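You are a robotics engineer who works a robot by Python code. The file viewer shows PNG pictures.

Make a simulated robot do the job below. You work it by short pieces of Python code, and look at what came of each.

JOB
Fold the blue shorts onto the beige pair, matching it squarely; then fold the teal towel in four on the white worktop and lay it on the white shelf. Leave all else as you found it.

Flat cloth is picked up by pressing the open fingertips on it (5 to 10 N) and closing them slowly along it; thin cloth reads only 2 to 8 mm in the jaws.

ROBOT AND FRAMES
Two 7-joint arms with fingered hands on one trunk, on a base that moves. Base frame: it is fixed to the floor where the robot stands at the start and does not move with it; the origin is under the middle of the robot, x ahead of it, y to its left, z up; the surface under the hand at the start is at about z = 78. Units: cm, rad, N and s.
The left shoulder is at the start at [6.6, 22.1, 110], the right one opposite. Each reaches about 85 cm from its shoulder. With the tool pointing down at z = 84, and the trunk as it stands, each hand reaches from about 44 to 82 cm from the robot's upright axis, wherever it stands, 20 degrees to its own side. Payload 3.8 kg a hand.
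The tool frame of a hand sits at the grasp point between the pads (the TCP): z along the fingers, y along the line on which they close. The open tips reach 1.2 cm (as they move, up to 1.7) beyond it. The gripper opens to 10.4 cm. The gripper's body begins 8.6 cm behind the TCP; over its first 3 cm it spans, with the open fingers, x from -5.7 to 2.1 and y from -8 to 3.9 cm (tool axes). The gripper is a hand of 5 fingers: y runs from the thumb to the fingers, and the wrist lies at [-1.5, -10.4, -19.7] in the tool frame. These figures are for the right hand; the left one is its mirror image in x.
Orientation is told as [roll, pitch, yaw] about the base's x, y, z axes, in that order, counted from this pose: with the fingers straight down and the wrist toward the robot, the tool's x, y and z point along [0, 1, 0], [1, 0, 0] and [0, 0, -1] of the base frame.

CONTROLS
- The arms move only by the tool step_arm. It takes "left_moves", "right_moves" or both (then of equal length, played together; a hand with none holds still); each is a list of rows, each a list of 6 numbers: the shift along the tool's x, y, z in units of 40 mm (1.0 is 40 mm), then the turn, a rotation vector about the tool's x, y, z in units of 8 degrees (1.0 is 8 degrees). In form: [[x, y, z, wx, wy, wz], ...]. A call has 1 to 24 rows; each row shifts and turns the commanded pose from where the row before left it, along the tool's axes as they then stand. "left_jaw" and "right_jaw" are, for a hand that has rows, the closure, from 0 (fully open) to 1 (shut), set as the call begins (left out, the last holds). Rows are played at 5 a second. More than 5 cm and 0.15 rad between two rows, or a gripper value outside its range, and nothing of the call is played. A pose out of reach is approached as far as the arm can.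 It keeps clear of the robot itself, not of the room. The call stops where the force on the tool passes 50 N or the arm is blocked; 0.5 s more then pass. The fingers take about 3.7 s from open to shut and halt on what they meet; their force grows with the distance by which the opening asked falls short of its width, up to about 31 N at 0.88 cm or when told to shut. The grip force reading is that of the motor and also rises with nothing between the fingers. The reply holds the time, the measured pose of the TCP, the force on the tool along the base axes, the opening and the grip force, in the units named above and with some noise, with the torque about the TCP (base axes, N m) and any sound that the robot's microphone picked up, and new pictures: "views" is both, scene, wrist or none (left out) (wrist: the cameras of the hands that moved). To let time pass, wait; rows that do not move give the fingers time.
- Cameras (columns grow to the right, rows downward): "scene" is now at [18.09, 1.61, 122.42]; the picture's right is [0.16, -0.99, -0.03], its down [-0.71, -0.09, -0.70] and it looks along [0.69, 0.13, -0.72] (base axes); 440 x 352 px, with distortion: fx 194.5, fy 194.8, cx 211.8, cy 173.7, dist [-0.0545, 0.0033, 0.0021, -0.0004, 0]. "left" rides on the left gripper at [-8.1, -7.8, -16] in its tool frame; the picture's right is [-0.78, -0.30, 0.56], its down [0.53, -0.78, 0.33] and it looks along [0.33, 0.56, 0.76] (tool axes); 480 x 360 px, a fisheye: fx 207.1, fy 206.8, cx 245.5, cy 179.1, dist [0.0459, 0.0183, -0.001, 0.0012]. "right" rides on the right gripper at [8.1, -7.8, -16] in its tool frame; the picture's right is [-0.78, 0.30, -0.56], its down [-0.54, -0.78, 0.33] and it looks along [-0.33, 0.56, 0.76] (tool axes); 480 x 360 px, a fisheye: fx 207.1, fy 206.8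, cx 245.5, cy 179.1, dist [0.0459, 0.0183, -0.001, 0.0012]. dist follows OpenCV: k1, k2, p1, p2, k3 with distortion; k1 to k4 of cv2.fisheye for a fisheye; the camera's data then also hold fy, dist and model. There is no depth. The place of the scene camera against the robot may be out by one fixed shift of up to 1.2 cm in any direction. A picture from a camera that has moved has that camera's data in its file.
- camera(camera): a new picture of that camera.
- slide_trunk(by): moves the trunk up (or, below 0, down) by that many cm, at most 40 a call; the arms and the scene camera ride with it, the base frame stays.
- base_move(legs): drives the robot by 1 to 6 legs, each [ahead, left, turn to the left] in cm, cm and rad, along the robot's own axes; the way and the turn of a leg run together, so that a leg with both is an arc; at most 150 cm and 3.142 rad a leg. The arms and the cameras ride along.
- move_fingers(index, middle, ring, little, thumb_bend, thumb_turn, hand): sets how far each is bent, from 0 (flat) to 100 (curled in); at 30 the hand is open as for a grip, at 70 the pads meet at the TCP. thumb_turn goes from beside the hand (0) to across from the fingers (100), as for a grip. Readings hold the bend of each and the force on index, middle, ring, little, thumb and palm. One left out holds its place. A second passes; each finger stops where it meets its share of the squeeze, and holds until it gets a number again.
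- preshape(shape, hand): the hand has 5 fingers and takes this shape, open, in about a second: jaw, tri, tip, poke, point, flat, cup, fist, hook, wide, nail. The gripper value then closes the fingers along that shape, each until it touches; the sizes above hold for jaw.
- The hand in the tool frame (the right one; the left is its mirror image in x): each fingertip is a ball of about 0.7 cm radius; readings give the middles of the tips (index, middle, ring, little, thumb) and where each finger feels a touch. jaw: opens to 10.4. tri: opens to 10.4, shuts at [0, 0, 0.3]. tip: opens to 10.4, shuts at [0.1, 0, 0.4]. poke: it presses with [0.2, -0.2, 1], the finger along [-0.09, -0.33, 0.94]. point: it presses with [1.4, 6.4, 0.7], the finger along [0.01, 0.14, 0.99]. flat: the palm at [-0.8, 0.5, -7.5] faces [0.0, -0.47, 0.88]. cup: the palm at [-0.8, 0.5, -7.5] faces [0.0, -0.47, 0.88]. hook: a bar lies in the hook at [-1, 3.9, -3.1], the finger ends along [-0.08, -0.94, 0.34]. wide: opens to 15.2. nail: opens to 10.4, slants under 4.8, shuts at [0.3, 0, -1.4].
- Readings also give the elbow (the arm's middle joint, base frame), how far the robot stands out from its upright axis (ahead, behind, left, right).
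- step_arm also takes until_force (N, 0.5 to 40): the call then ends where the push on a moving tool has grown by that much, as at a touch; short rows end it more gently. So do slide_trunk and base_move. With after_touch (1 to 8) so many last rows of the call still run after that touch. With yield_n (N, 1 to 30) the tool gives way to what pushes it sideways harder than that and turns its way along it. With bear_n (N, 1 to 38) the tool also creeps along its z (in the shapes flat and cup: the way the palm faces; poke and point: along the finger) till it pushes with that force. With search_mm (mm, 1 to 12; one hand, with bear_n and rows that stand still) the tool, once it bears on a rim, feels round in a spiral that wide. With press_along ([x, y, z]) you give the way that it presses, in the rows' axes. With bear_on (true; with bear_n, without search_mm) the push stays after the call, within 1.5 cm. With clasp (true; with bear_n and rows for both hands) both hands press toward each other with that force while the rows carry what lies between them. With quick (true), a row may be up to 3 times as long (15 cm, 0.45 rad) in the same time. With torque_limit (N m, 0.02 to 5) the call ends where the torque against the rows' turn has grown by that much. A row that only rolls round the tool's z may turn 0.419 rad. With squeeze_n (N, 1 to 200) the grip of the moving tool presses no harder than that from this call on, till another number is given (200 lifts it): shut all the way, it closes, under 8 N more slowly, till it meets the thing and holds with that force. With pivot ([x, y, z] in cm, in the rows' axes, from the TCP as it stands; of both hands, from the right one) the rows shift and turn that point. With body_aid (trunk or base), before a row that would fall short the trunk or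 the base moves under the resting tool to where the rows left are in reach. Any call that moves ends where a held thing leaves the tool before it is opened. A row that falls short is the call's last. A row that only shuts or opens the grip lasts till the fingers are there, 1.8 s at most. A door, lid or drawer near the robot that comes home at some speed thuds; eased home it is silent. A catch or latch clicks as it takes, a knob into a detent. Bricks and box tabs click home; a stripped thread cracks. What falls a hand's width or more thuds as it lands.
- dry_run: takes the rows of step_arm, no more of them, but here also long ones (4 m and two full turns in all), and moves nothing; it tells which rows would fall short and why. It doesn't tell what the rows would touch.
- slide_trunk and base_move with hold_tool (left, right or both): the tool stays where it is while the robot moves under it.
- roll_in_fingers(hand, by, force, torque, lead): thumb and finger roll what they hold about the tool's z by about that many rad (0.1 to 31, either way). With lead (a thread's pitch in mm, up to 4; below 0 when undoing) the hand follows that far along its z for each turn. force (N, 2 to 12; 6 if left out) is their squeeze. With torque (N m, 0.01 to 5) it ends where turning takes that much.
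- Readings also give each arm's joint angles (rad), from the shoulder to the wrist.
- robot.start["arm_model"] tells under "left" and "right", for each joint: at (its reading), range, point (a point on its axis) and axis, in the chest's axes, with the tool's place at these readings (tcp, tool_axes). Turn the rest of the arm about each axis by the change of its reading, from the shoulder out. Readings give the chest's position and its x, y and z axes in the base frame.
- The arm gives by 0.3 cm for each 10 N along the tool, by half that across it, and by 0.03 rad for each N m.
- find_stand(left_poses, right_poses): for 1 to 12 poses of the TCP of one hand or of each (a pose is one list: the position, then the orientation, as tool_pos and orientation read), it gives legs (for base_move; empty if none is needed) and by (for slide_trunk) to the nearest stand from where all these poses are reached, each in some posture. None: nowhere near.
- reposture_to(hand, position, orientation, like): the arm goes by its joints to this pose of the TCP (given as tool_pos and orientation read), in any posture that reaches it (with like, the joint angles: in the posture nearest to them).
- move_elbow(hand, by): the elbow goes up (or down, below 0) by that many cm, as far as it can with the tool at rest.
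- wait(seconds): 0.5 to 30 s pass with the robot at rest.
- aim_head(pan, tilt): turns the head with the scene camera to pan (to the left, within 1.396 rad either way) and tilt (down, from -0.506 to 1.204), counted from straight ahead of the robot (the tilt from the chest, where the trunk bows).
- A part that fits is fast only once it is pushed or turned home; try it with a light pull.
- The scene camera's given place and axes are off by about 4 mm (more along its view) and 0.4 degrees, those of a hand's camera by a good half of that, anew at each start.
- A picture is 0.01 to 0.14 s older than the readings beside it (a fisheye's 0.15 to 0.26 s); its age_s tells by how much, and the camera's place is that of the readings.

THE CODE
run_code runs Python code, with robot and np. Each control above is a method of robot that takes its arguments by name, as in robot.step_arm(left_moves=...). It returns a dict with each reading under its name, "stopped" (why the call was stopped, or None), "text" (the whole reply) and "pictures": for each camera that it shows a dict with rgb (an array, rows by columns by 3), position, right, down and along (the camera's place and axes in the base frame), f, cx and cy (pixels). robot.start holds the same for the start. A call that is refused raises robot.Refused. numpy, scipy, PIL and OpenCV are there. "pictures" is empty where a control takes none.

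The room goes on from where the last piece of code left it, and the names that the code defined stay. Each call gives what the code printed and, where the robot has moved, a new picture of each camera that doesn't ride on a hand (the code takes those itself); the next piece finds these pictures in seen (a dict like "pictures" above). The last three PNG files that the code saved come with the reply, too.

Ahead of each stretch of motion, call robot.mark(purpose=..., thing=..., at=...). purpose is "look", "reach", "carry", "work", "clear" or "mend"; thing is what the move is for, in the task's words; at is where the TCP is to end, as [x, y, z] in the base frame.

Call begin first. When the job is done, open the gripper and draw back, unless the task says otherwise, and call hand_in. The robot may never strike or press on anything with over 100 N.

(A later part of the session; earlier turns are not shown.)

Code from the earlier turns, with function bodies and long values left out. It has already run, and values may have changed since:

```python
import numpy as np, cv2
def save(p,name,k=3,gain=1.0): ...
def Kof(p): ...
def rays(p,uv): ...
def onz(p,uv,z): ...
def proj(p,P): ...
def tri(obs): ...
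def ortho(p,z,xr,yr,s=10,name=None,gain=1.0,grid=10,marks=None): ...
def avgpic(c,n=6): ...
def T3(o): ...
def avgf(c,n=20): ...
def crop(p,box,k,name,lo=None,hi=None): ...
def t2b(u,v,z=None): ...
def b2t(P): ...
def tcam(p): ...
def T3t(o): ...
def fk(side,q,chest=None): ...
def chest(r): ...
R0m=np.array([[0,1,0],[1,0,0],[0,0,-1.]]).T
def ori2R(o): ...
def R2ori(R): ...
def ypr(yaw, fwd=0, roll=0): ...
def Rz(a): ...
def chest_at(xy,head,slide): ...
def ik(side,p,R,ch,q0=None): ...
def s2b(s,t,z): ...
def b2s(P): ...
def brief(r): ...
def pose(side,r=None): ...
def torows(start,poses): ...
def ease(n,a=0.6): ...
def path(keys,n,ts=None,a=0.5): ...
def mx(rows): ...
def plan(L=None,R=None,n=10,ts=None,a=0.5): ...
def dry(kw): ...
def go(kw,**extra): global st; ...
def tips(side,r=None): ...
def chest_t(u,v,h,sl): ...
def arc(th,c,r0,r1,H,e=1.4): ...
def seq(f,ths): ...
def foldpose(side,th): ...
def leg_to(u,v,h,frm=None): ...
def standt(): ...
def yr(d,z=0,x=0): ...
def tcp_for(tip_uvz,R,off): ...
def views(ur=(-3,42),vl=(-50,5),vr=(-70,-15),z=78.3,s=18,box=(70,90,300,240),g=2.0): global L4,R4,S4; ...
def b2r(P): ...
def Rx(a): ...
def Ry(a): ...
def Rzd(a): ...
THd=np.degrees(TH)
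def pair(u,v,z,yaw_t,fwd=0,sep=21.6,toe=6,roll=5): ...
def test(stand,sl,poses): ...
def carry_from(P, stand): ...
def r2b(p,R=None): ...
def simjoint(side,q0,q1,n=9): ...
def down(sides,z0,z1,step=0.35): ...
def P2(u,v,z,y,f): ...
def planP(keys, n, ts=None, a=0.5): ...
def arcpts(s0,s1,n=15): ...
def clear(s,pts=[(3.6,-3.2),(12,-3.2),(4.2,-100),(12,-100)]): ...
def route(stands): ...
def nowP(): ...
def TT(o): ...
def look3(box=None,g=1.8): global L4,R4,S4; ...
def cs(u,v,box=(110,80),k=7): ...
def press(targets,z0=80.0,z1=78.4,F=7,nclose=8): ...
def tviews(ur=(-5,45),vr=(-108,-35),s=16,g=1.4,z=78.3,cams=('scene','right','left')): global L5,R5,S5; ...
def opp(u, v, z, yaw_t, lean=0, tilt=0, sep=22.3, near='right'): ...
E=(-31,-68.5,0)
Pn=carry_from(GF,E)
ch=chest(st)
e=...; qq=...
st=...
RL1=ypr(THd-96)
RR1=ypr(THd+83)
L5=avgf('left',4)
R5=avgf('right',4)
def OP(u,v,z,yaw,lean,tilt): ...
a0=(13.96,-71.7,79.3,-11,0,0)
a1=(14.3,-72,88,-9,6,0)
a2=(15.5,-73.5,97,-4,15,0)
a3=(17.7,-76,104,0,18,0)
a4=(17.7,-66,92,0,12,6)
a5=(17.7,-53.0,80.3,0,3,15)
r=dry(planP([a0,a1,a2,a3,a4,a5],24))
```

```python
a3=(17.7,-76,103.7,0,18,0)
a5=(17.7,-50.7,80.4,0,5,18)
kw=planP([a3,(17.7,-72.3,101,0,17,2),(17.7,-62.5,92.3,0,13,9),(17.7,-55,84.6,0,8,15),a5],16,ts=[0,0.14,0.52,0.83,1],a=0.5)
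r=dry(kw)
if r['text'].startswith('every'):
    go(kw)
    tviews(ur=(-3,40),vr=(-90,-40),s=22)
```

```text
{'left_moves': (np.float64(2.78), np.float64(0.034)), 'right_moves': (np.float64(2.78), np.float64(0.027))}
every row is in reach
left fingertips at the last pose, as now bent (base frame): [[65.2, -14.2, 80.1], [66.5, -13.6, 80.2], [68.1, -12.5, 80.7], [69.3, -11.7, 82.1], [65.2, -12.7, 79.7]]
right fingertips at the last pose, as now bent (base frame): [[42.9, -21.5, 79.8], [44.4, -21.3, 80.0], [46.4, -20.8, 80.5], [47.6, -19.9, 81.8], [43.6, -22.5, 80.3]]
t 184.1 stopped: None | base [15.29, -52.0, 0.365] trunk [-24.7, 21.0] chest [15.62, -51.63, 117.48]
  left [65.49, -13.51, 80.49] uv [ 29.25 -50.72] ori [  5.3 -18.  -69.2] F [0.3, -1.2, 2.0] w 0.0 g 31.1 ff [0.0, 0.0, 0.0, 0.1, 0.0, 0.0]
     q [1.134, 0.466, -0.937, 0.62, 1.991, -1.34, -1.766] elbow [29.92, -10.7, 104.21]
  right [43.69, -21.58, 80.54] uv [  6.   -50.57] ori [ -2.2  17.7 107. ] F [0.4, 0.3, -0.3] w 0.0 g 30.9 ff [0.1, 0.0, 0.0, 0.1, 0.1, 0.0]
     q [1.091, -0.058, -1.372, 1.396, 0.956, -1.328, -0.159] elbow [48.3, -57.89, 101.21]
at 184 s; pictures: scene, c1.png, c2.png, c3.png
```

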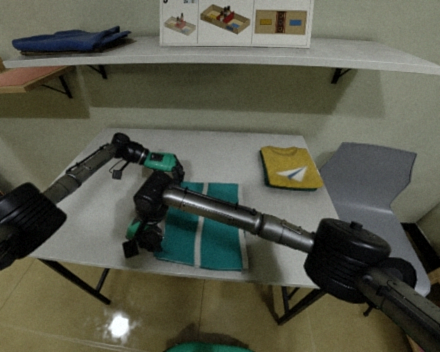

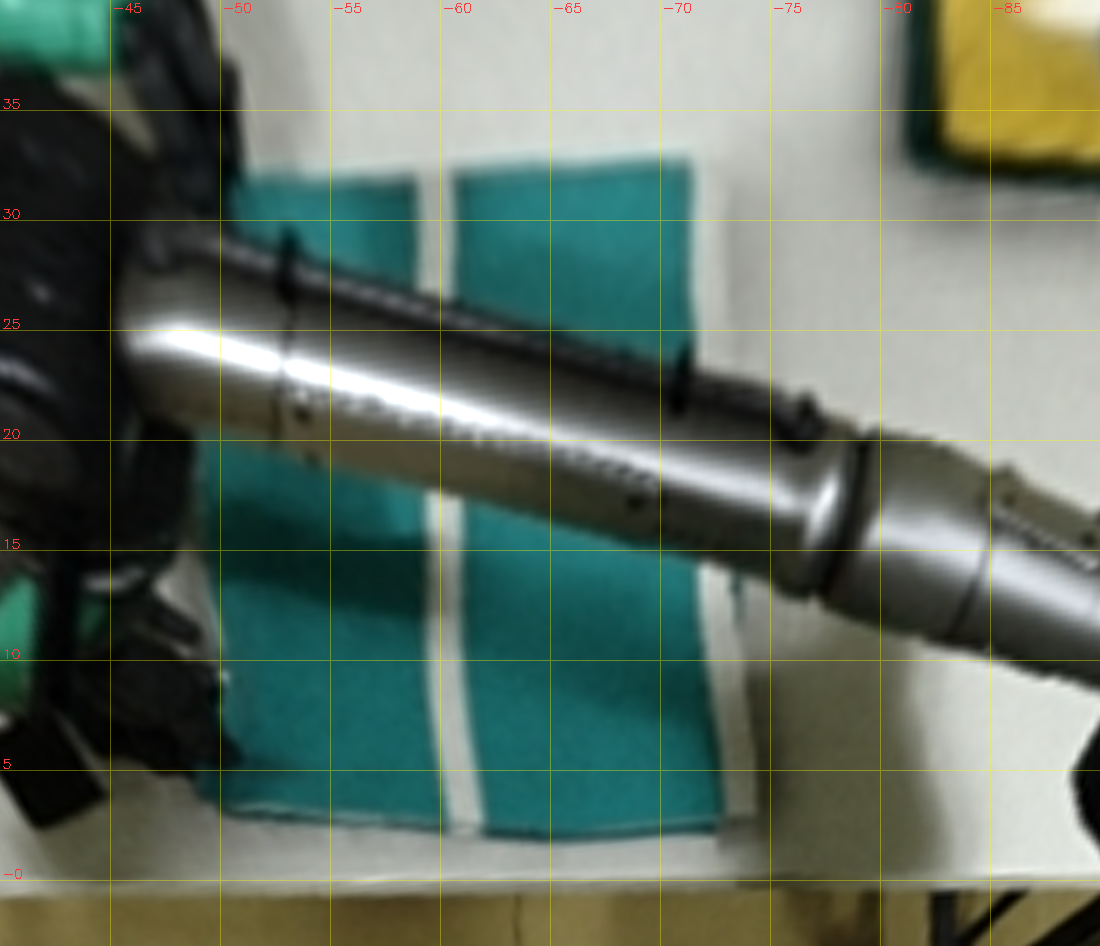

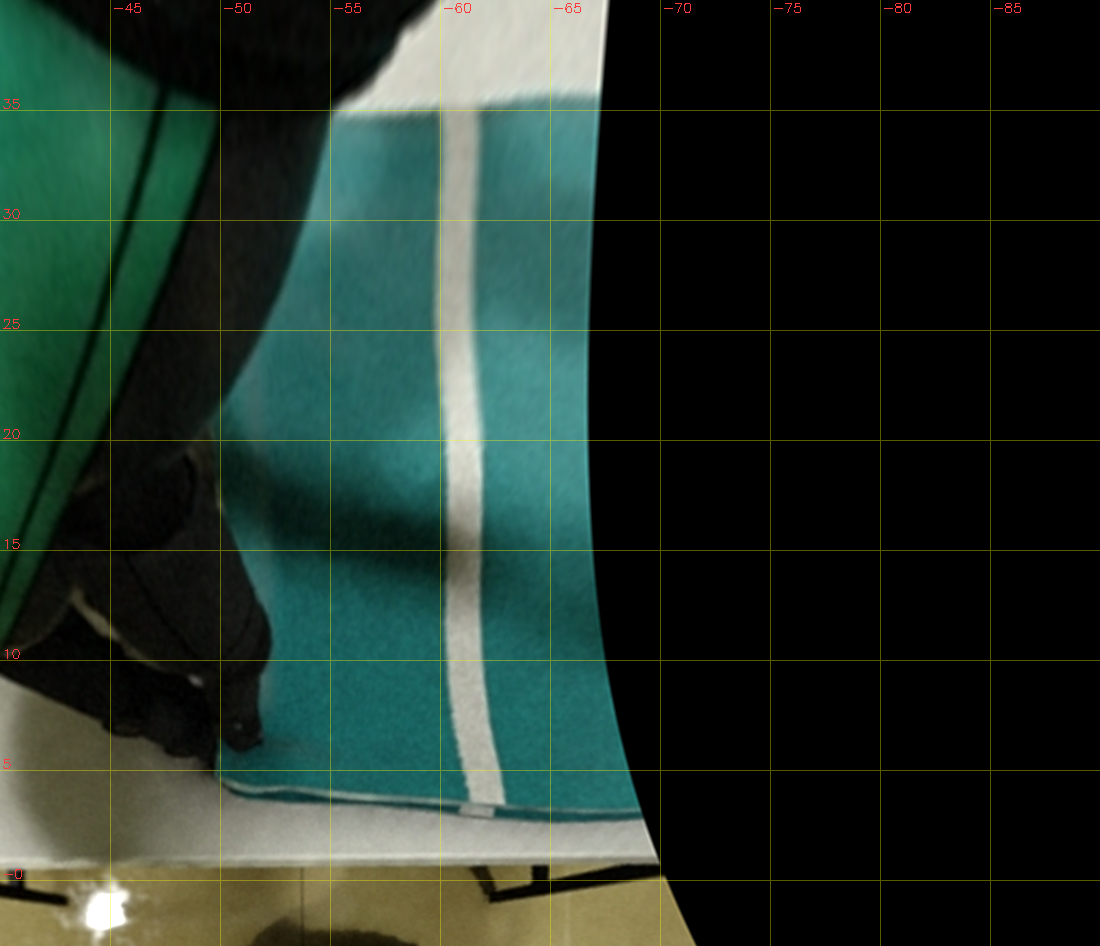

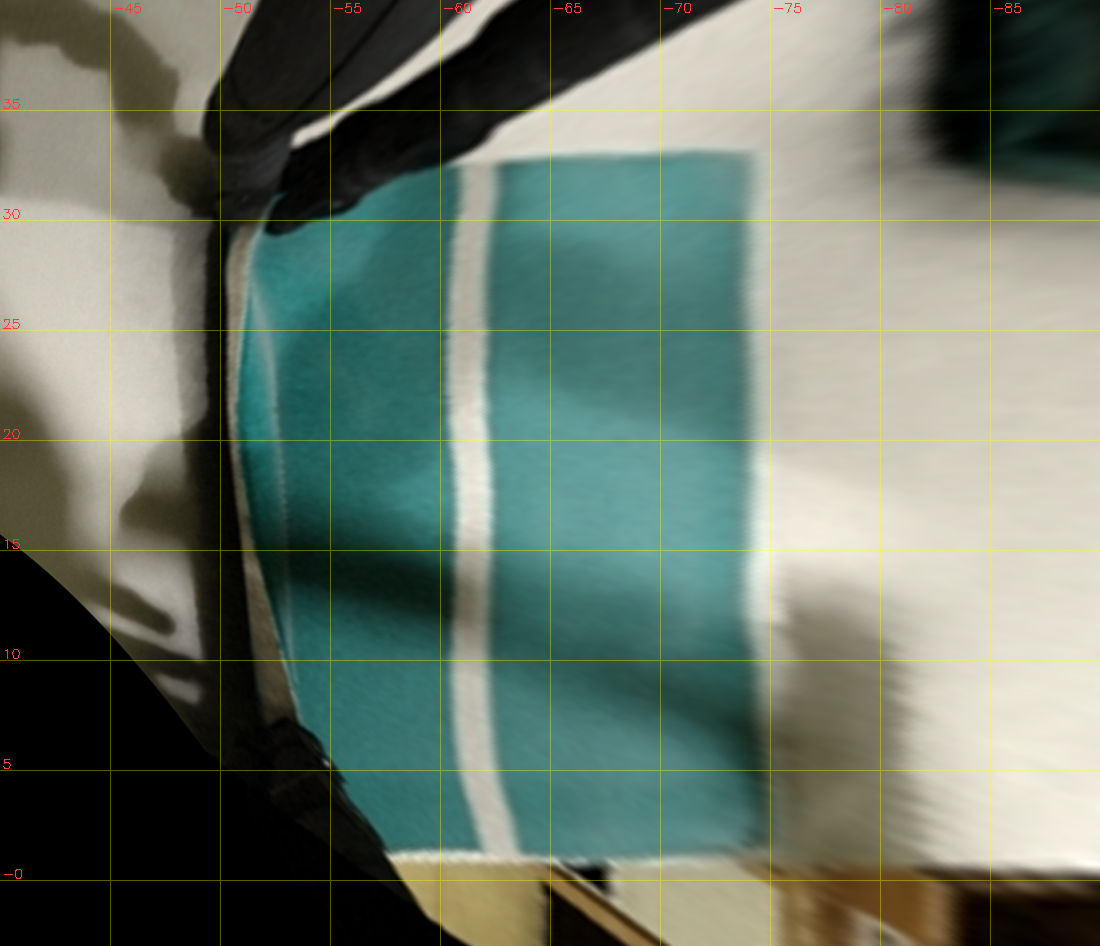

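```python
robot.mark(purpose='clear',thing='teal towel',at=list(t2b(29,-48,85)))
kw=planP([a5,(17.7,-50.5,80.6,0,5,18),(17.7,-48.6,80.8,0,5,16),(17.6,-47.6,84.5,0,5,10)],11,ts=[0,0.3,0.7,1],a=0.0)
go(kw,left_jaw=0.62,right_jaw=0.62)
def P3(u,v,z,y,f,sep=19.0): return pair(u,v,z,y,f,sep=sep,toe=10,roll=6)
H=P3(17.3,-61,83.5,0,0)
robot.mark(purpose='reach',thing='teal towel',at=list(P3(17.3,-61,79.5,0,0)['left'][0]))
kw=plan(L=[(t2b(25,-47,87),ypr(THd-55,2,-3)),H['left']],R=[(t2b(10,-64,87.5),ypr(THd+50,0,3)),H['right']],n=15,ts=[0,0.5,1])
r=dry(kw)
if r['text'].startswith('every'):
    go(kw)
    L5=avgf('left',4);R5=avgf('right',4);S5=avgf('scene',8)
    for i,(p,s) in enumerate([(L5,'left'),(R5,'right'),(S5,None)]):
        ortho(tcam(p),78.5,(-3,38),(-82,-40),22,f'c{i+1}.png',1.4,grid=5,marks=b2t(tips(s)) if s else None)
```

```text
t 186.7 stopped: None | base [15.29, -52.0, 0.365] trunk [-24.7, 21.0] chest [15.6, -51.66, 117.45]
  left [64.4, -10.62, 84.47] uv [ 29.25 -47.63] ori [  4.9  -9.9 -69.5] F [0.4, -0.3, 0.7] w 4.1 g 0.1 ff [0.0, 0.0, 0.0, 0.0, 0.0, 0.0]
     q [1.196, 0.576, -0.988, 0.799, 1.899, -1.363, -1.604] elbow [28.41, -8.21, 106.2]
  right [42.68, -18.86, 84.47] uv [  6.02 -47.67] ori [ -1.8  10.  106.6] F [-0.2, 0.2, -0.2] w 4.06 g 0.1 ff [0.0, 0.1, 0.0, 0.1, 0.1, 0.0]
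     q [1.304, -0.031, -1.51, 1.443, 1.171, -1.119, -0.045] elbow [51.11, -57.6, 106.3]
{'left_moves': (np.float64(1.54), np.float64(0.133)), 'right_moves': (np.float64(2.66), np.float64(0.118))}
every row is in reach
left fingertips at the last pose, as now bent (base frame): [[57.4, -18.6, 83.2], [57.0, -17.0, 83.0], [56.8, -15.2, 83.2], [56.6, -13.6, 84.2], [51.8, -19.0, 83.2]]
right fingertips at the last pose, as now bent (base frame): [[63.3, -34.4, 83.1], [64.1, -35.9, 82.9], [64.9, -37.3, 83.2], [66.0, -38.6, 84.2], [58.8, -37.7, 83.2]]
t 190.1 stopped: None | base [15.29, -52.0, 0.365] trunk [-24.7, 21.0] chest [15.64, -51.62, 117.37]
  left [54.56, -18.5, 83.52] uv [ 17.26 -51.53] ori [-5.9  0.2 11. ] F [0.1, 0.1, 0.5] w 4.1 g 0.2 ff [0.0, 0.0, 0.0, 0.1, 0.1, 0.0]
     q [0.962, 1.082, -1.183, 2.053, 0.726, -0.974, 0.937] elbow [14.62, -2.1, 107.09]
  right [61.32, -36.29, 83.44] uv [ 17.3  -70.56] ori [ 6.2  0.1 30.5] F [0.1, -0.1, -0.3] w 4.06 g 0.0 ff [0.1, 0.1, 0.1, 0.0, 0.1, 0.0]
     q [1.07, 0.642, -1.319, 1.939, 0.532, -1.227, 1.176] elbow [52.11, -77.61, 103.01]
at 190 s; pictures: scene, c1.png, c2.png, c3.png
```

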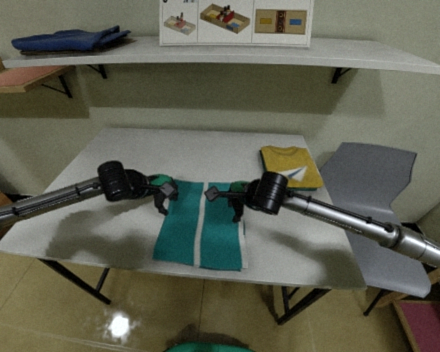

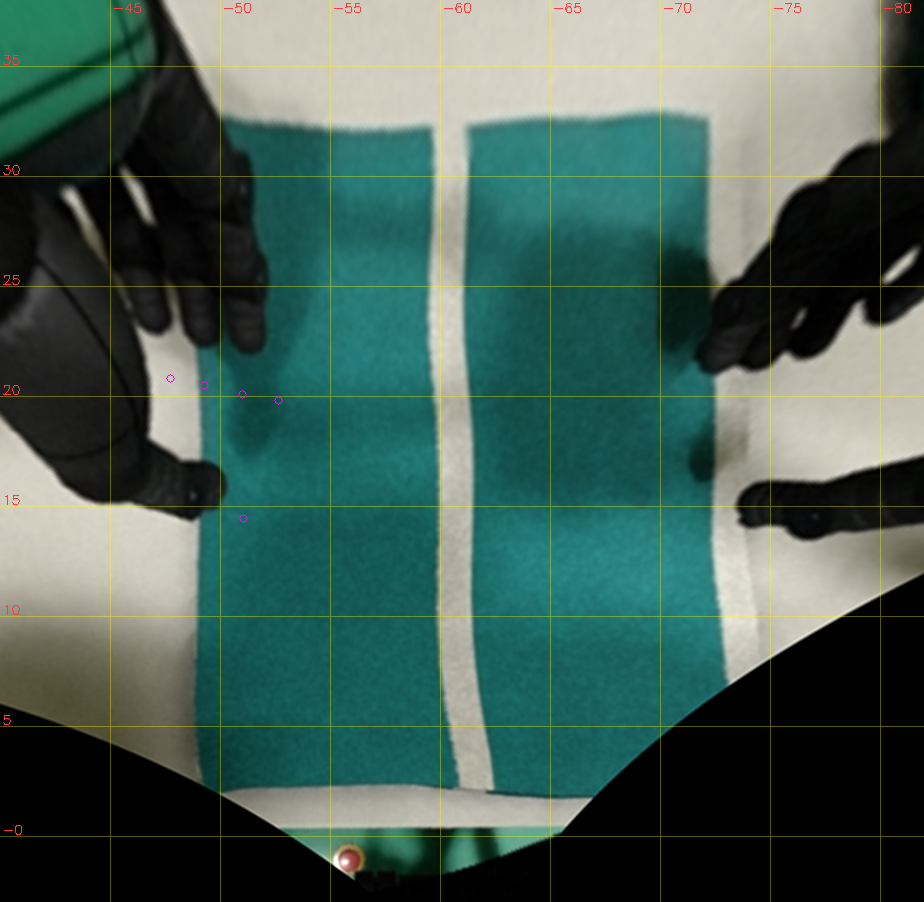

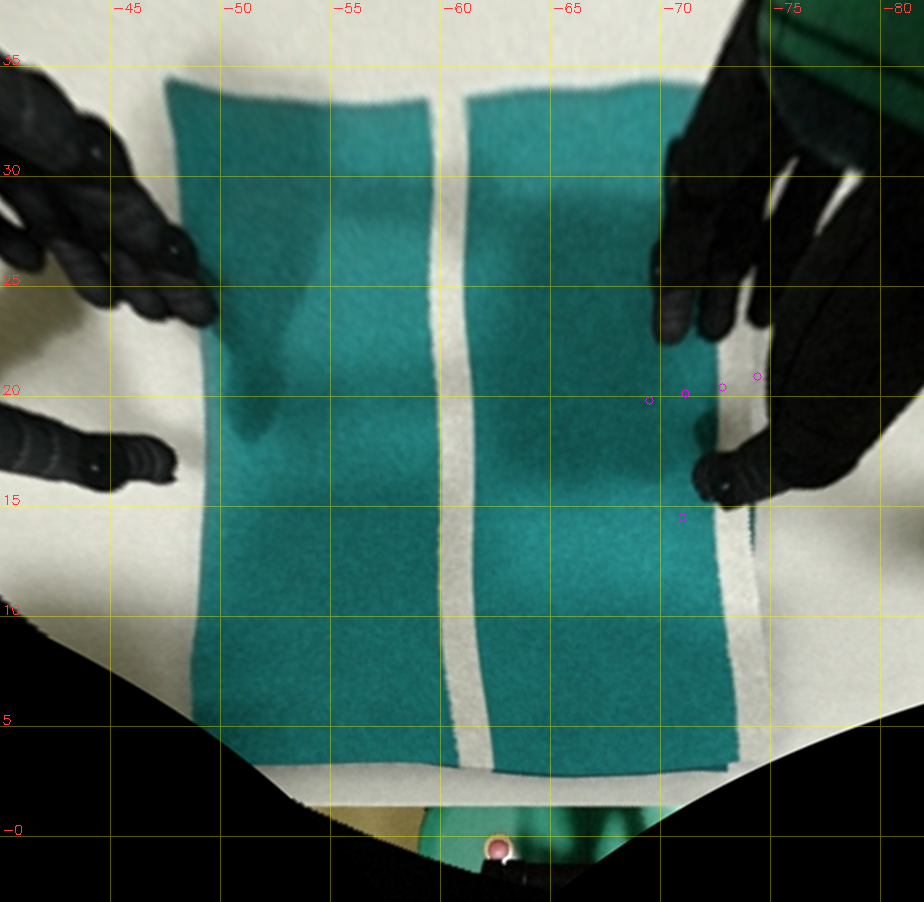

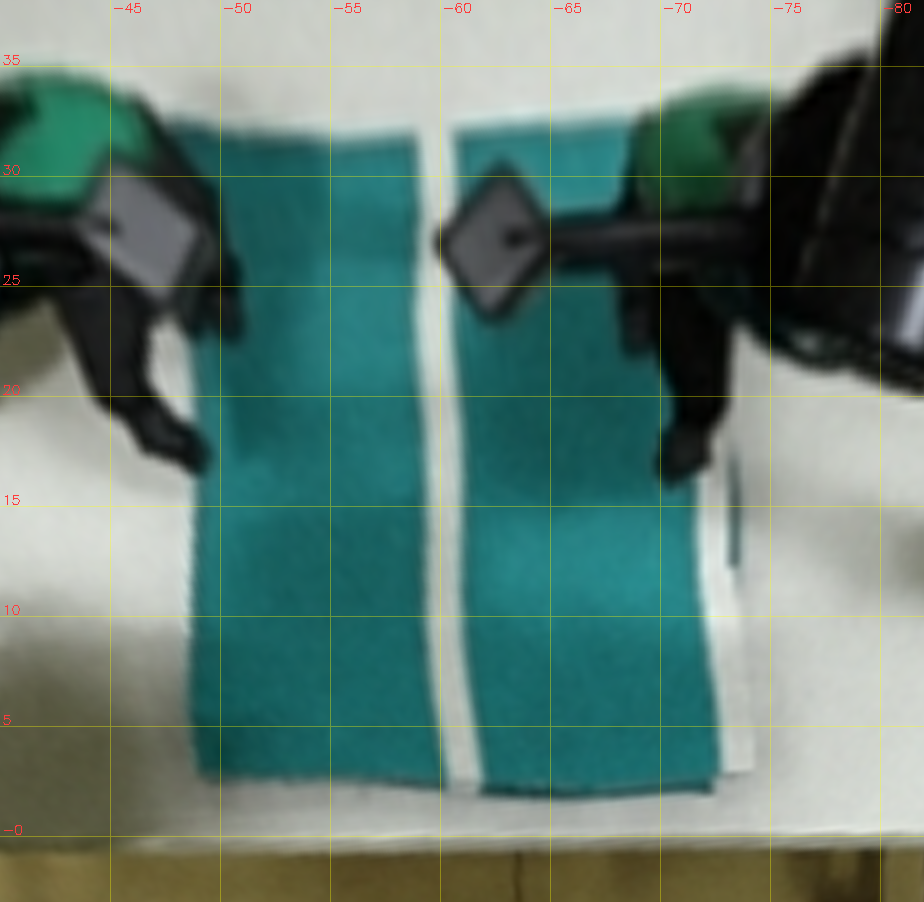

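```python
press({'left':(17.3,-51.8,H['left'][1]),'right':(18.2,-71.2,H['right'][1])},z0=80.4,F=8,nclose=9)
L5=avgf('left',4);R5=avgf('right',4); save(L5,'c1.png',2,1.5); save(R5,'c2.png',2,1.5)
```

```text
t 192.7 stopped: stopped in row 7 (right hand): the force on the tool changed by as much as was asked; the commanded pose now lies on the row's line, as far along as the tool got | base [15.29, -52.0, 0.365] trunk [-24.6, 21.0] chest [15.6, -51.64, 117.36]
  left [54.7, -18.79, 79.64] uv [ 17.29 -51.85] ori [-6.4  0.1 10.4] F [0.5, 0.3, 1.8] w 4.08 g 0.0 ff [0.0, 0.1, 0.0, 0.0, 0.0, 0.0]
     q [0.895, 1.042, -1.206, 1.981, 0.653, -0.894, 0.942] elbow [14.78, -2.8, 105.5]
  right [62.36, -36.54, 79.79] uv [ 18.18 -71.16] ori [ 6.1  0.  30.6] F [-0.1, -0.1, 2.3] w 4.06 g 0.0 ff [0.0, 0.1, 0.0, 0.0, 0.0, 0.0]
     q [1.018, 0.63, -1.337, 1.854, 0.478, -1.136, 1.161] elbow [51.4, -77.6, 101.79]
t 193.7 stopped: None | base [15.29, -52.0, 0.365] trunk [-24.6, 21.0] chest [15.49, -51.7, 117.43]
  left [54.73, -18.78, 79.5] uv [ 17.32 -51.85] ori [-6.3 -0.4 10.5] F [0.3, 0.5, 5.6] w 3.98 g 0.0 ff [0.0, 0.1, 0.0, 0.0, 0.0, 0.1]
     q [0.89, 1.04, -1.206, 1.977, 0.639, -0.887, 0.948] elbow [14.79, -2.81, 105.4]
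  right [62.35, -36.56, 79.67] uv [ 18.16 -71.18] ori [ 6.1 -0.4 30.7] F [0.0, -0.3, 7.1] w 4.03 g 0.1 ff [0.1, 0.0, 0.1, 0.0, 0.0, 0.1]
     q [1.012, 0.63, -1.339, 1.85, 0.469, -1.131, 1.162] elbow [51.38, -77.6, 101.71]
t 197.7 stopped: None | base [15.29, -52.0, 0.365] trunk [-24.6, 21.0] chest [15.48, -51.71, 117.42]
  left [54.79, -18.84, 79.53] uv [ 17.36 -51.93] ori [-6.4 -0.5 10.4] F [0.1, -0.9, 7.9] w 0.0 g 31.0 ff [0.0, 0.1, 0.1, 0.0, 0.1, 0.1]
     q [0.89, 1.038, -1.206, 1.977, 0.639, -0.885, 0.948] elbow [14.79, -2.81, 105.4]
  right [62.3, -36.45, 79.58] uv [ 18.16 -71.05] ori [ 6.2 -0.4 30.7] F [0.3, 0.9, 8.4] w 0.0 g 31.6 ff [0.0, 0.1, 0.0, 0.0, 0.0, 0.0]
     q [1.011, 0.627, -1.339, 1.847, 0.468, -1.129, 1.162] elbow [51.32, -77.51, 101.59]
at 198 s; pictures: scene, c1.png, c2.png
```

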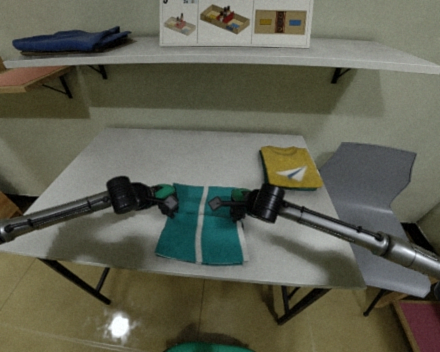

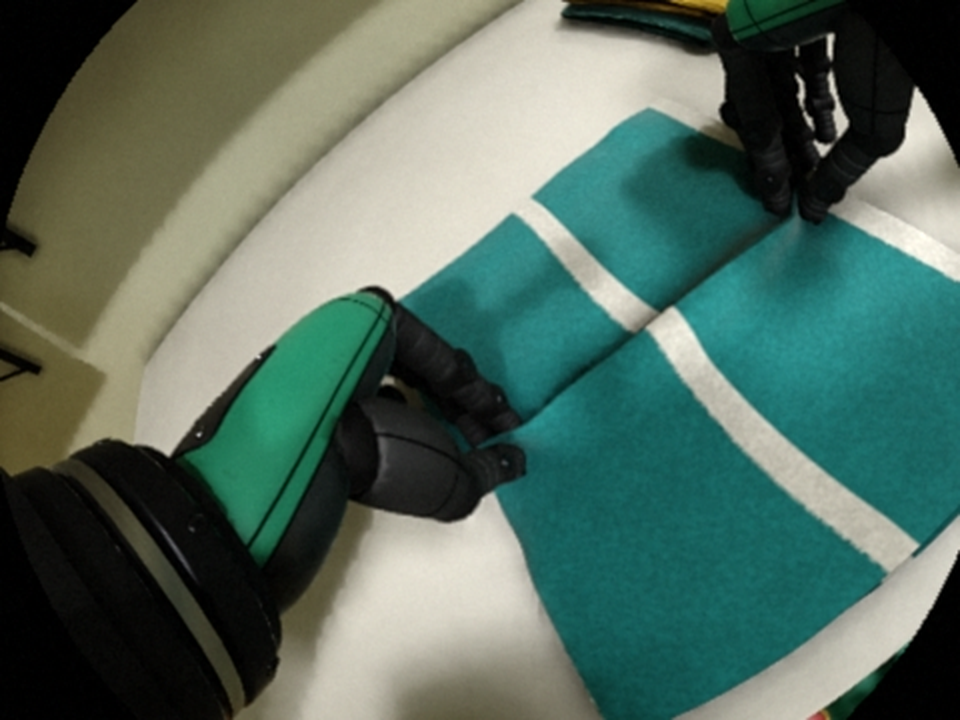

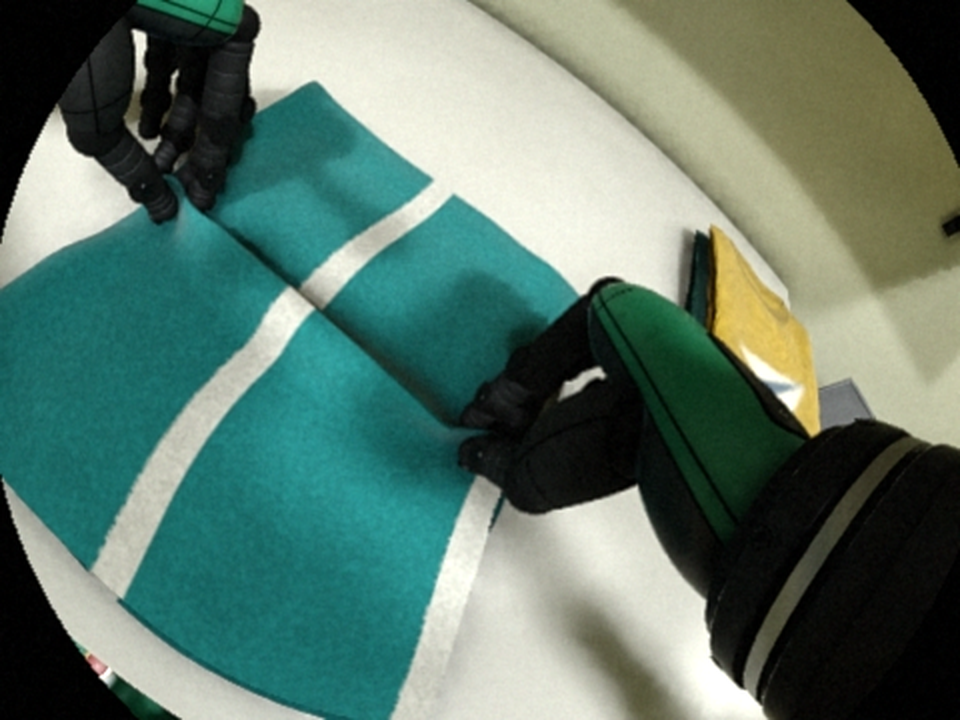

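```python
PAIR=lambda u,v,z,y,f: P3(u,v,z,y,f,sep=19.4)
b0=(*nowP(),0); print(b0)
b1=(19,-62,87,1.5,2);b2=(28,-64.5,94.8,0,8);b5=(13.6,-64.5,80.9,0,20)
robot.mark(purpose='work',thing='teal towel',at=list(PAIR(*b5)['left'][0]))
r=dry(planP([b0,b1,b2,b5],20))
if r['text'].startswith('every'):
    go(planP([b0,b1,(23,-63.3,93,0.5,5),b2],13,ts=[0,0.33,0.68,1],a=0.7))
    look3((120,110,320,290),g=1.5)
```

```text
(np.float64(17.75578299270323), np.float64(-61.490822244592174), np.float64(79.555), np.float64(2.396417078239722), 0)
{'left_moves': (np.float64(3.52), np.float64(0.048)), 'right_moves': (np.float64(3.52), np.float64(0.041))}
every row is in reach
left fingertips at the last pose, as now bent (base frame): [[53.1, -23.3, 80.2], [53.0, -21.7, 80.3], [51.8, -20.1, 80.3], [51.3, -18.6, 81.6], [51.3, -23.1, 79.8]]
right fingertips at the last pose, as now bent (base frame): [[59.3, -40.3, 80.2], [60.3, -41.6, 80.4], [60.8, -43.4, 80.3], [61.3, -44.8, 81.5], [58.3, -41.5, 79.8]]
t 201.2 stopped: None | base [15.29, -52.0, 0.365] trunk [-24.6, 21.0] chest [15.65, -51.6, 117.36]
  left [65.81, -17.77, 94.16] uv [ 28.04 -54.82] ori [-4.5 -7.5 10.8] F [0.7, -1.4, 0.1] w 0.0 g 30.7 ff [0.1, 0.1, 0.0, 0.1, 0.0, 0.1]
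     q [1.183, 0.829, -1.084, 1.803, 0.805, -1.1, 0.785] elbow [22.7, -4.11, 107.71]
  right [72.68, -35.88, 94.28] uv [ 28.07 -74.19] ori [ 4.4 -7.5 30.9] F [-0.2, 0.8, -0.4] w 0.0 g 31.3 ff [0.0, 0.0, 0.0, 0.0, 0.1, 0.1]
     q [1.25, 0.627, -1.169, 1.747, 0.695, -1.19, 0.925] elbow [54.39, -76.41, 107.31]
at 202 s; pictures: scene, c1.png, c2.png, c3.png
```

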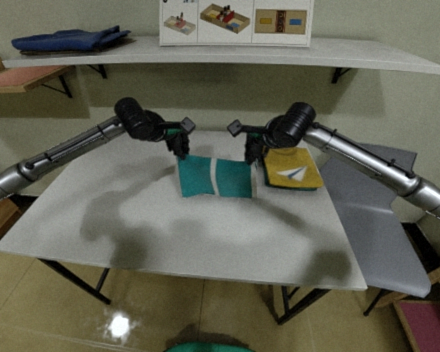

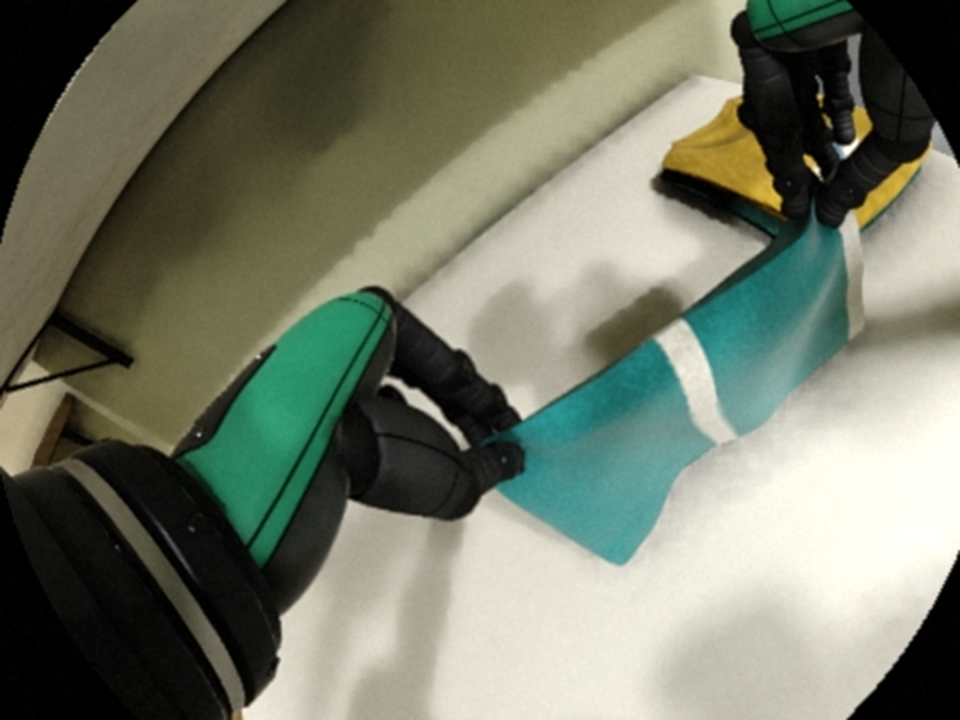

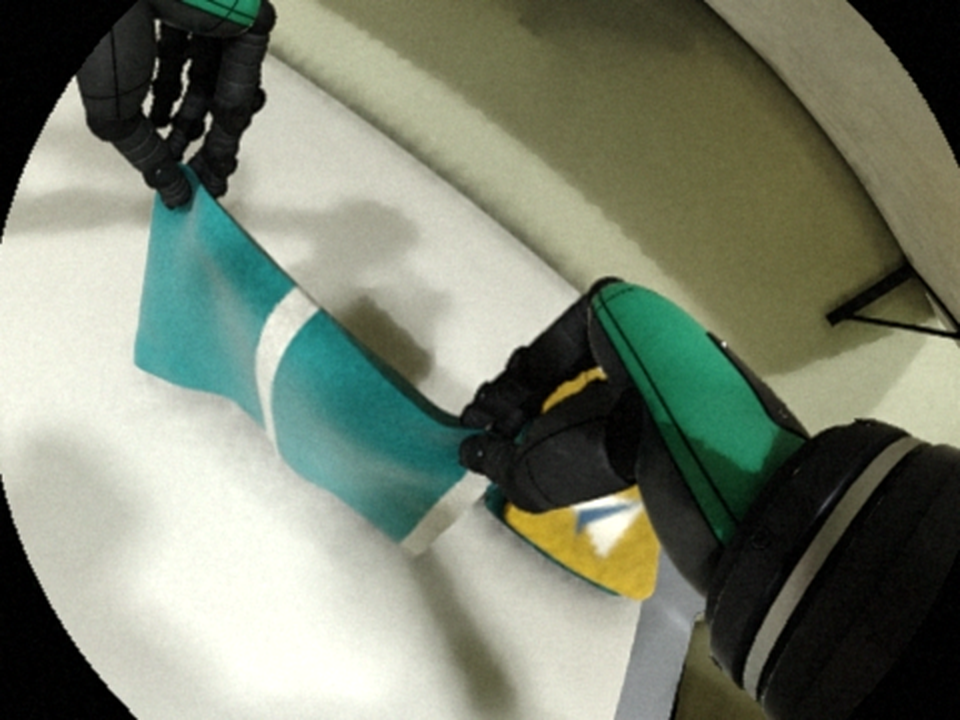

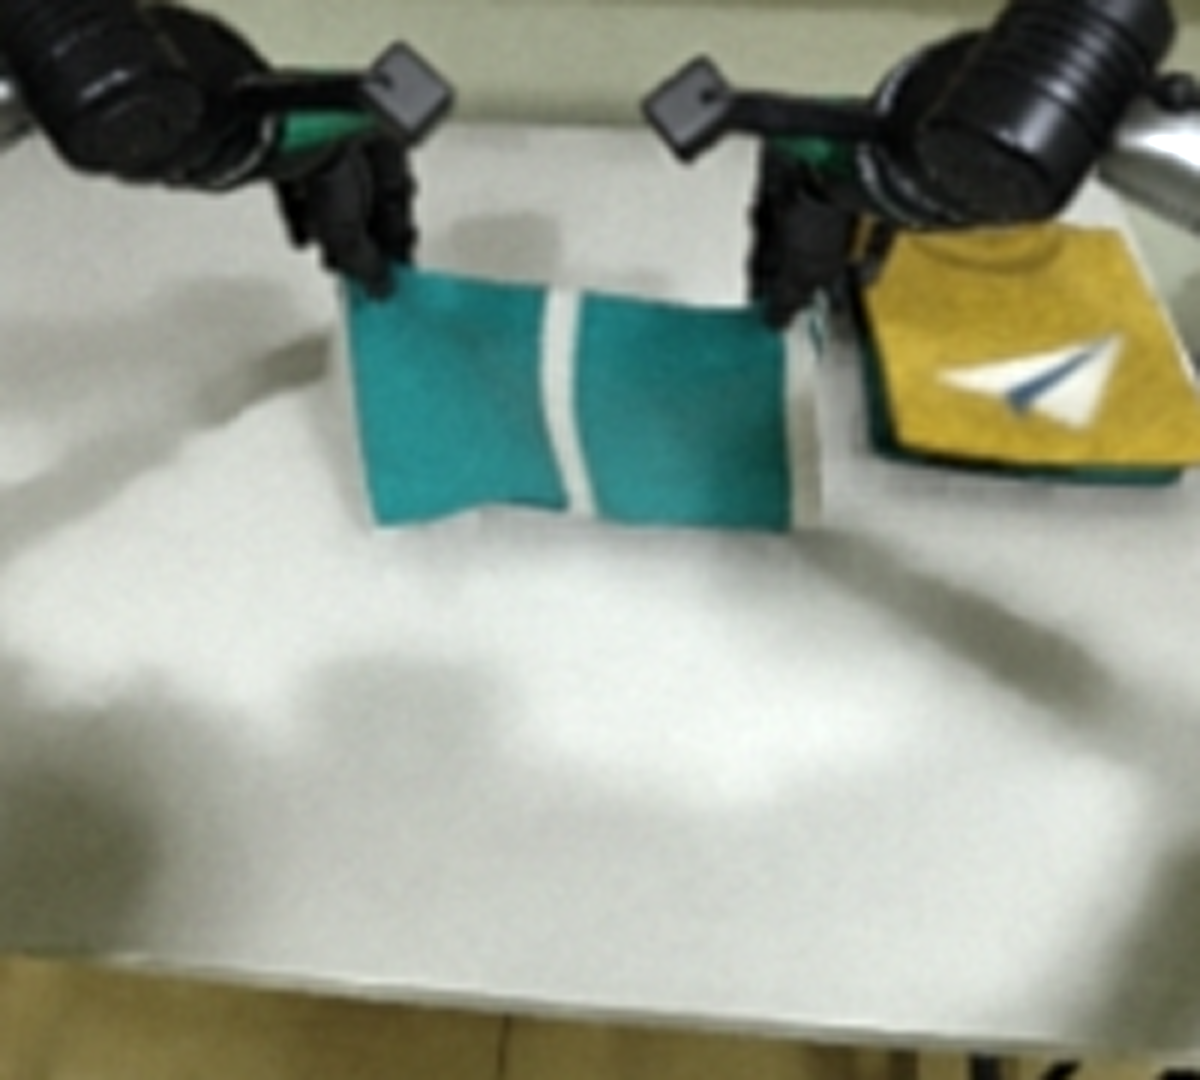

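```python
b2=(28,-64.5,94.2,0,8);b5=(12.0,-64.5,80.9,0,28)
kw=planP([b2,(25,-64.5,92,0,12),(18.3,-64.5,86.5,0,21),b5],12,ts=[0,0.2,0.6,1],a=0.5)
r=dry(kw)
if r['text'].startswith('every'):
    go(kw)
    robot.mark(purpose='clear',thing='teal towel',at=list(PAIR(10,-64.5,84.5,0,10)['left'][0]))
    kw=planP([b5,(11.9,-64.5,81.2,0,28),(10.2,-64.5,81.6,0,25),(9.0,-64.5,84.5,0,15),(11.5,-64.5,85.5,0,3)],13,ts=[0,0.25,0.58,0.82,1],a=0.0)
    go(kw,left_jaw=0.6,right_jaw=0.6)
    L5=avgf('left',4);R5=avgf('right',4);S5=avgf('scene',8)
    for i,(p,s) in enumerate([(L5,'left'),(R5,'right'),(S5,None)]):
        ortho(tcam(p),79,(0,33),(-85,-45),24,f'c{i+1}.png',1.4,grid=5,marks=b2t(tips(s)) if s else None)
```

```text
{'left_moves': (np.float64(2.37), np.float64(0.043)), 'right_moves': (np.float64(2.37), np.float64(0.043))}
every row is in reach
left fingertips at the last pose, as now bent (base frame): [[51.8, -23.8, 80.8], [51.4, -22.2, 81.0], [50.3, -20.7, 81.0], [49.7, -19.1, 82.2], [50.0, -23.6, 80.3]]
right fingertips at the last pose, as now bent (base frame): [[57.9, -40.7, 80.7], [58.7, -42.1, 80.9], [59.2, -44.0, 80.8], [59.6, -45.4, 82.0], [56.9, -42.0, 80.2]]
t 205.6 stopped: None | base [15.29, -52.0, 0.365] trunk [-24.6, 21.0] chest [15.6, -51.62, 117.41]
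  left [50.74, -23.4, 81.02] uv [ 11.96 -54.76] ori [ -0.5 -27.3   9.2] F [1.2, -2.4, 1.1] w 0.0 g 31.1 ff [0.1, 0.0, 0.0, 0.1, 0.0, 0.0]
     q [0.504, 1.117, -1.196, 2.271, -0.435, -0.908, 1.52] elbow [8.79, -3.8, 103.31]
  right [57.6, -41.66, 80.95] uv [ 11.92 -74.27] ori [  0.6 -27.6  32. ] F [0.1, 1.6, 1.0] w 0.0 g 31.2 ff [0.1, 0.0, 0.0, 0.1, 0.1, 0.1]
     q [0.738, 0.852, -1.456, 2.204, -0.426, -1.157, 1.515] elbow [46.31, -84.99, 99.71]
t 208.6 stopped: None | base [15.29, -52.0, 0.365] trunk [-24.6, 21.0] chest [15.68, -51.6, 117.38]
  left [50.37, -23.44, 85.43] uv [ 11.59 -54.67] ori [-5.6 -3.  10.5] F [0.4, 0.0, 0.5] w 4.18 g 0.1 ff [0.0, 0.0, 0.0, 0.0, 0.0, 0.0]
     q [0.829, 1.129, -1.114, 2.307, 0.539, -1.08, 1.098] elbow [12.4, -2.17, 106.49]
  right [57.3, -41.65, 85.38] uv [ 11.64 -74.15] ori [ 5.6 -2.9 30.7] F [0.1, 0.1, 0.5] w 4.15 g 0.0 ff [0.0, 0.0, 0.0, 0.1, 0.1, 0.0]
     q [0.953, 0.834, -1.26, 2.239, 0.431, -1.293, 1.225] elbow [49.9, -83.29, 103.11]
at 209 s; pictures: scene, c1.png, c2.png, c3.png
```

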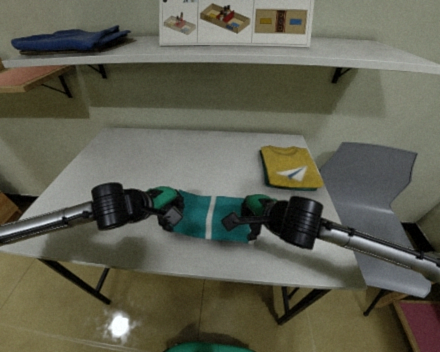

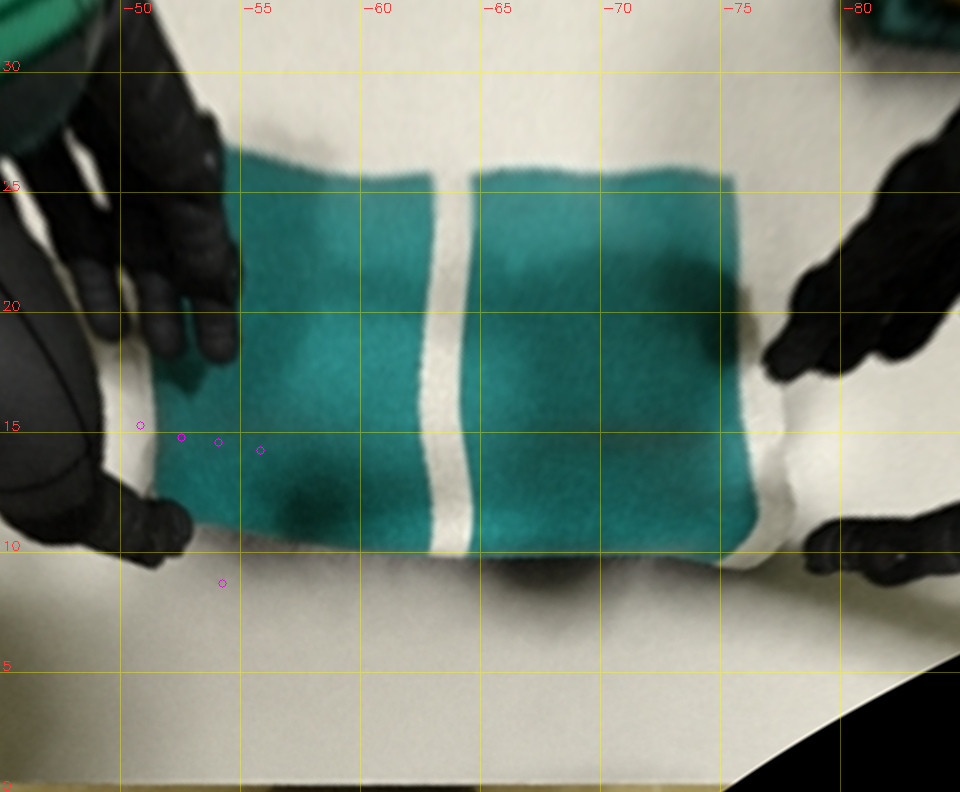

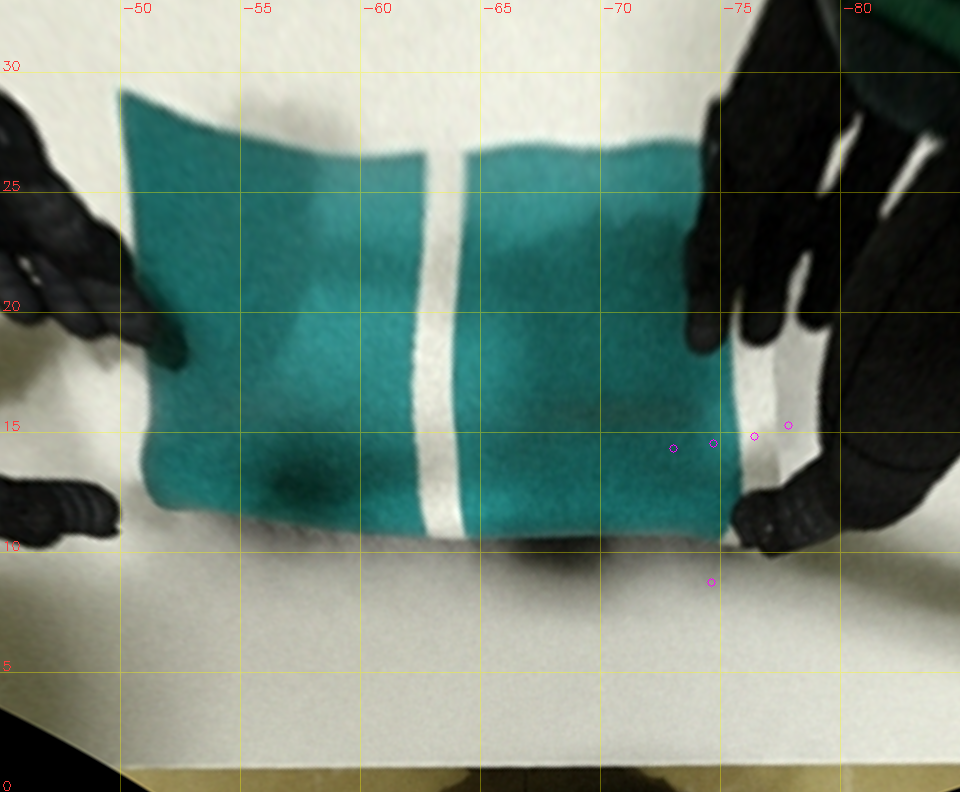

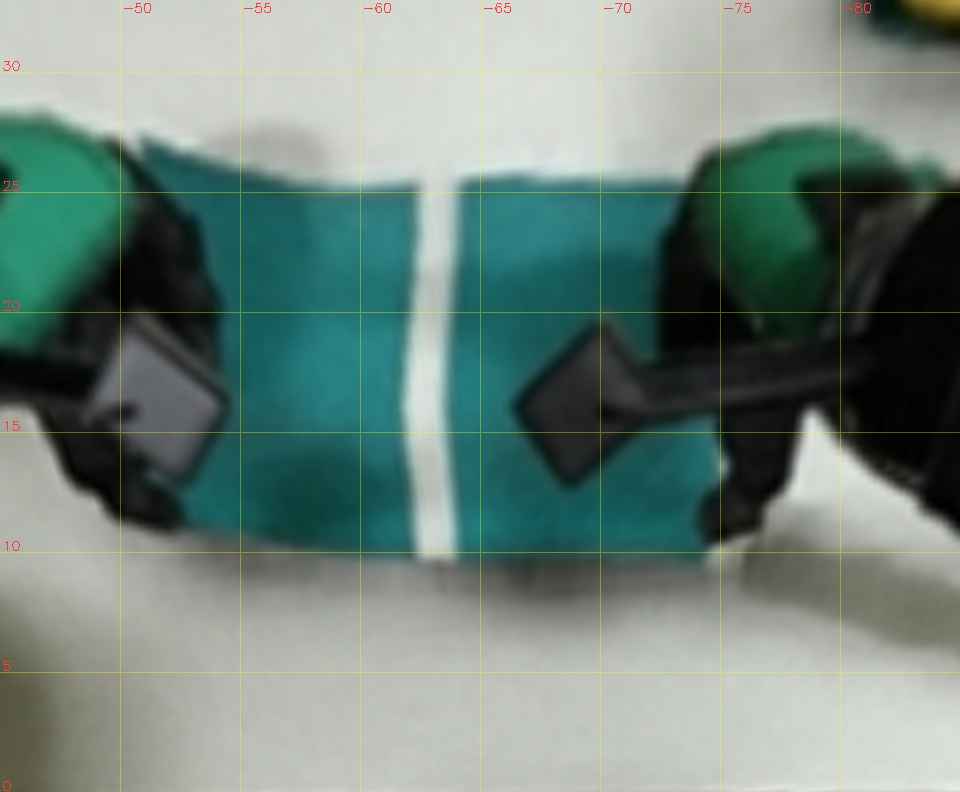

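```python
Hc=PAIR(11,-64.5,80,0,8)
robot.mark(purpose='reach',thing='teal towel',at=list(t2b(11.3,-54.6,79.8)))
press({'left':(11.3,-54.6,Hc['left'][1]),'right':(11.0,-74.3,Hc['right'][1])},z0=81.0,F=6,nclose=9)
print(st['left_fingertips'],st['right_fingertips'])
look3((130,150,310,280),g=1.5)
```

```text
t 212.0 stopped: stopped in row 9 (right hand): the force on the tool changed by as much as was asked; the commanded pose now lies on the row's line, as far along as the tool got | base [15.29, -52.0, 0.365] trunk [-24.6, 21.0] chest [15.56, -51.68, 117.41]
  left [50.04, -23.57, 79.86] uv [ 11.24 -54.67] ori [-4.8 -8.2 10.8] F [-0.1, -0.6, 3.3] w 4.15 g 0.0 ff [0.0, 0.0, 0.0, 0.1, 0.1, 0.0]
     q [0.668, 1.101, -1.168, 2.244, 0.209, -0.953, 1.222] elbow [11.09, -3.09, 104.3]
  right [56.7, -42.06, 80.02] uv [ 10.93 -74.32] ori [ 4.3 -8.3 31. ] F [0.6, -0.4, 3.1] w 4.18 g 0.0 ff [0.0, 0.1, 0.0, 0.0, 0.0, 0.1]
     q [0.815, 0.836, -1.339, 2.194, 0.133, -1.178, 1.304] elbow [47.78, -84.1, 100.81]
t 213.1 stopped: None | base [15.29, -52.0, 0.365] trunk [-24.6, 21.0] chest [15.53, -51.69, 117.41]
  left [50.06, -23.58, 79.75] uv [ 11.26 -54.69] ori [-4.8 -8.3 10.8] F [-0.1, -0.4, 4.5] w 4.13 g 0.1 ff [0.1, 0.0, 0.0, 0.0, 0.1, 0.1]
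     q [0.667, 1.1, -1.168, 2.241, 0.204, -0.951, 1.223] elbow [11.12, -3.19, 104.2]
  right [56.65, -42.04, 79.95] uv [ 10.89 -74.29] ori [ 4.3 -8.4 31. ] F [0.1, -0.8, 4.1] w 4.13 g 0.1 ff [0.0, 0.1, 0.0, 0.1, 0.0, 0.0]
     q [0.813, 0.836, -1.339, 2.192, 0.127, -1.176, 1.306] elbow [47.79, -84.21, 100.71]
t 216.8 stopped: None | base [15.29, -52.0, 0.365] trunk [-24.6, 21.0] chest [15.55, -51.67, 117.41]
  left [50.15, -23.57, 80.21] uv [ 11.34 -54.71] ori [-4.9 -8.5 10.8] F [2.6, -1.2, 6.6] w 0.29 g 31.0 ff [0.0, 0.1, 0.1, 0.0, 0.0, 0.0]
     q [0.67, 1.105, -1.162, 2.25, 0.213, -0.955, 1.222] elbow [11.1, -3.09, 104.29]
  right [56.78, -41.96, 80.18] uv [ 11.04 -74.26] ori [ 4.4 -8.5 31.1] F [1.1, 2.0, 6.1] w 0.17 g 30.8 ff [0.0, 0.0, 0.0, 0.0, 0.0, 0.0]
     q [0.815, 0.838, -1.333, 2.196, 0.133, -1.175, 1.302] elbow [47.82, -84.19, 100.81]
[[-0.61, 1.21, 0.48], [0.97, 1.26, 0.47], [2.8, 0.41, 0.11], [4.33, 0.61, -1.26], [-0.18, -0.71, 0.2]] [[0.57, 0.99, 0.55], [-0.95, 1.13, 0.42], [-2.73, 0.19, 0.05], [-4.13, 0.41, -1.35], [0.12, -0.71, 0.2]]
at 217 s; pictures: scene, c1.png, c2.png, c3.png
```

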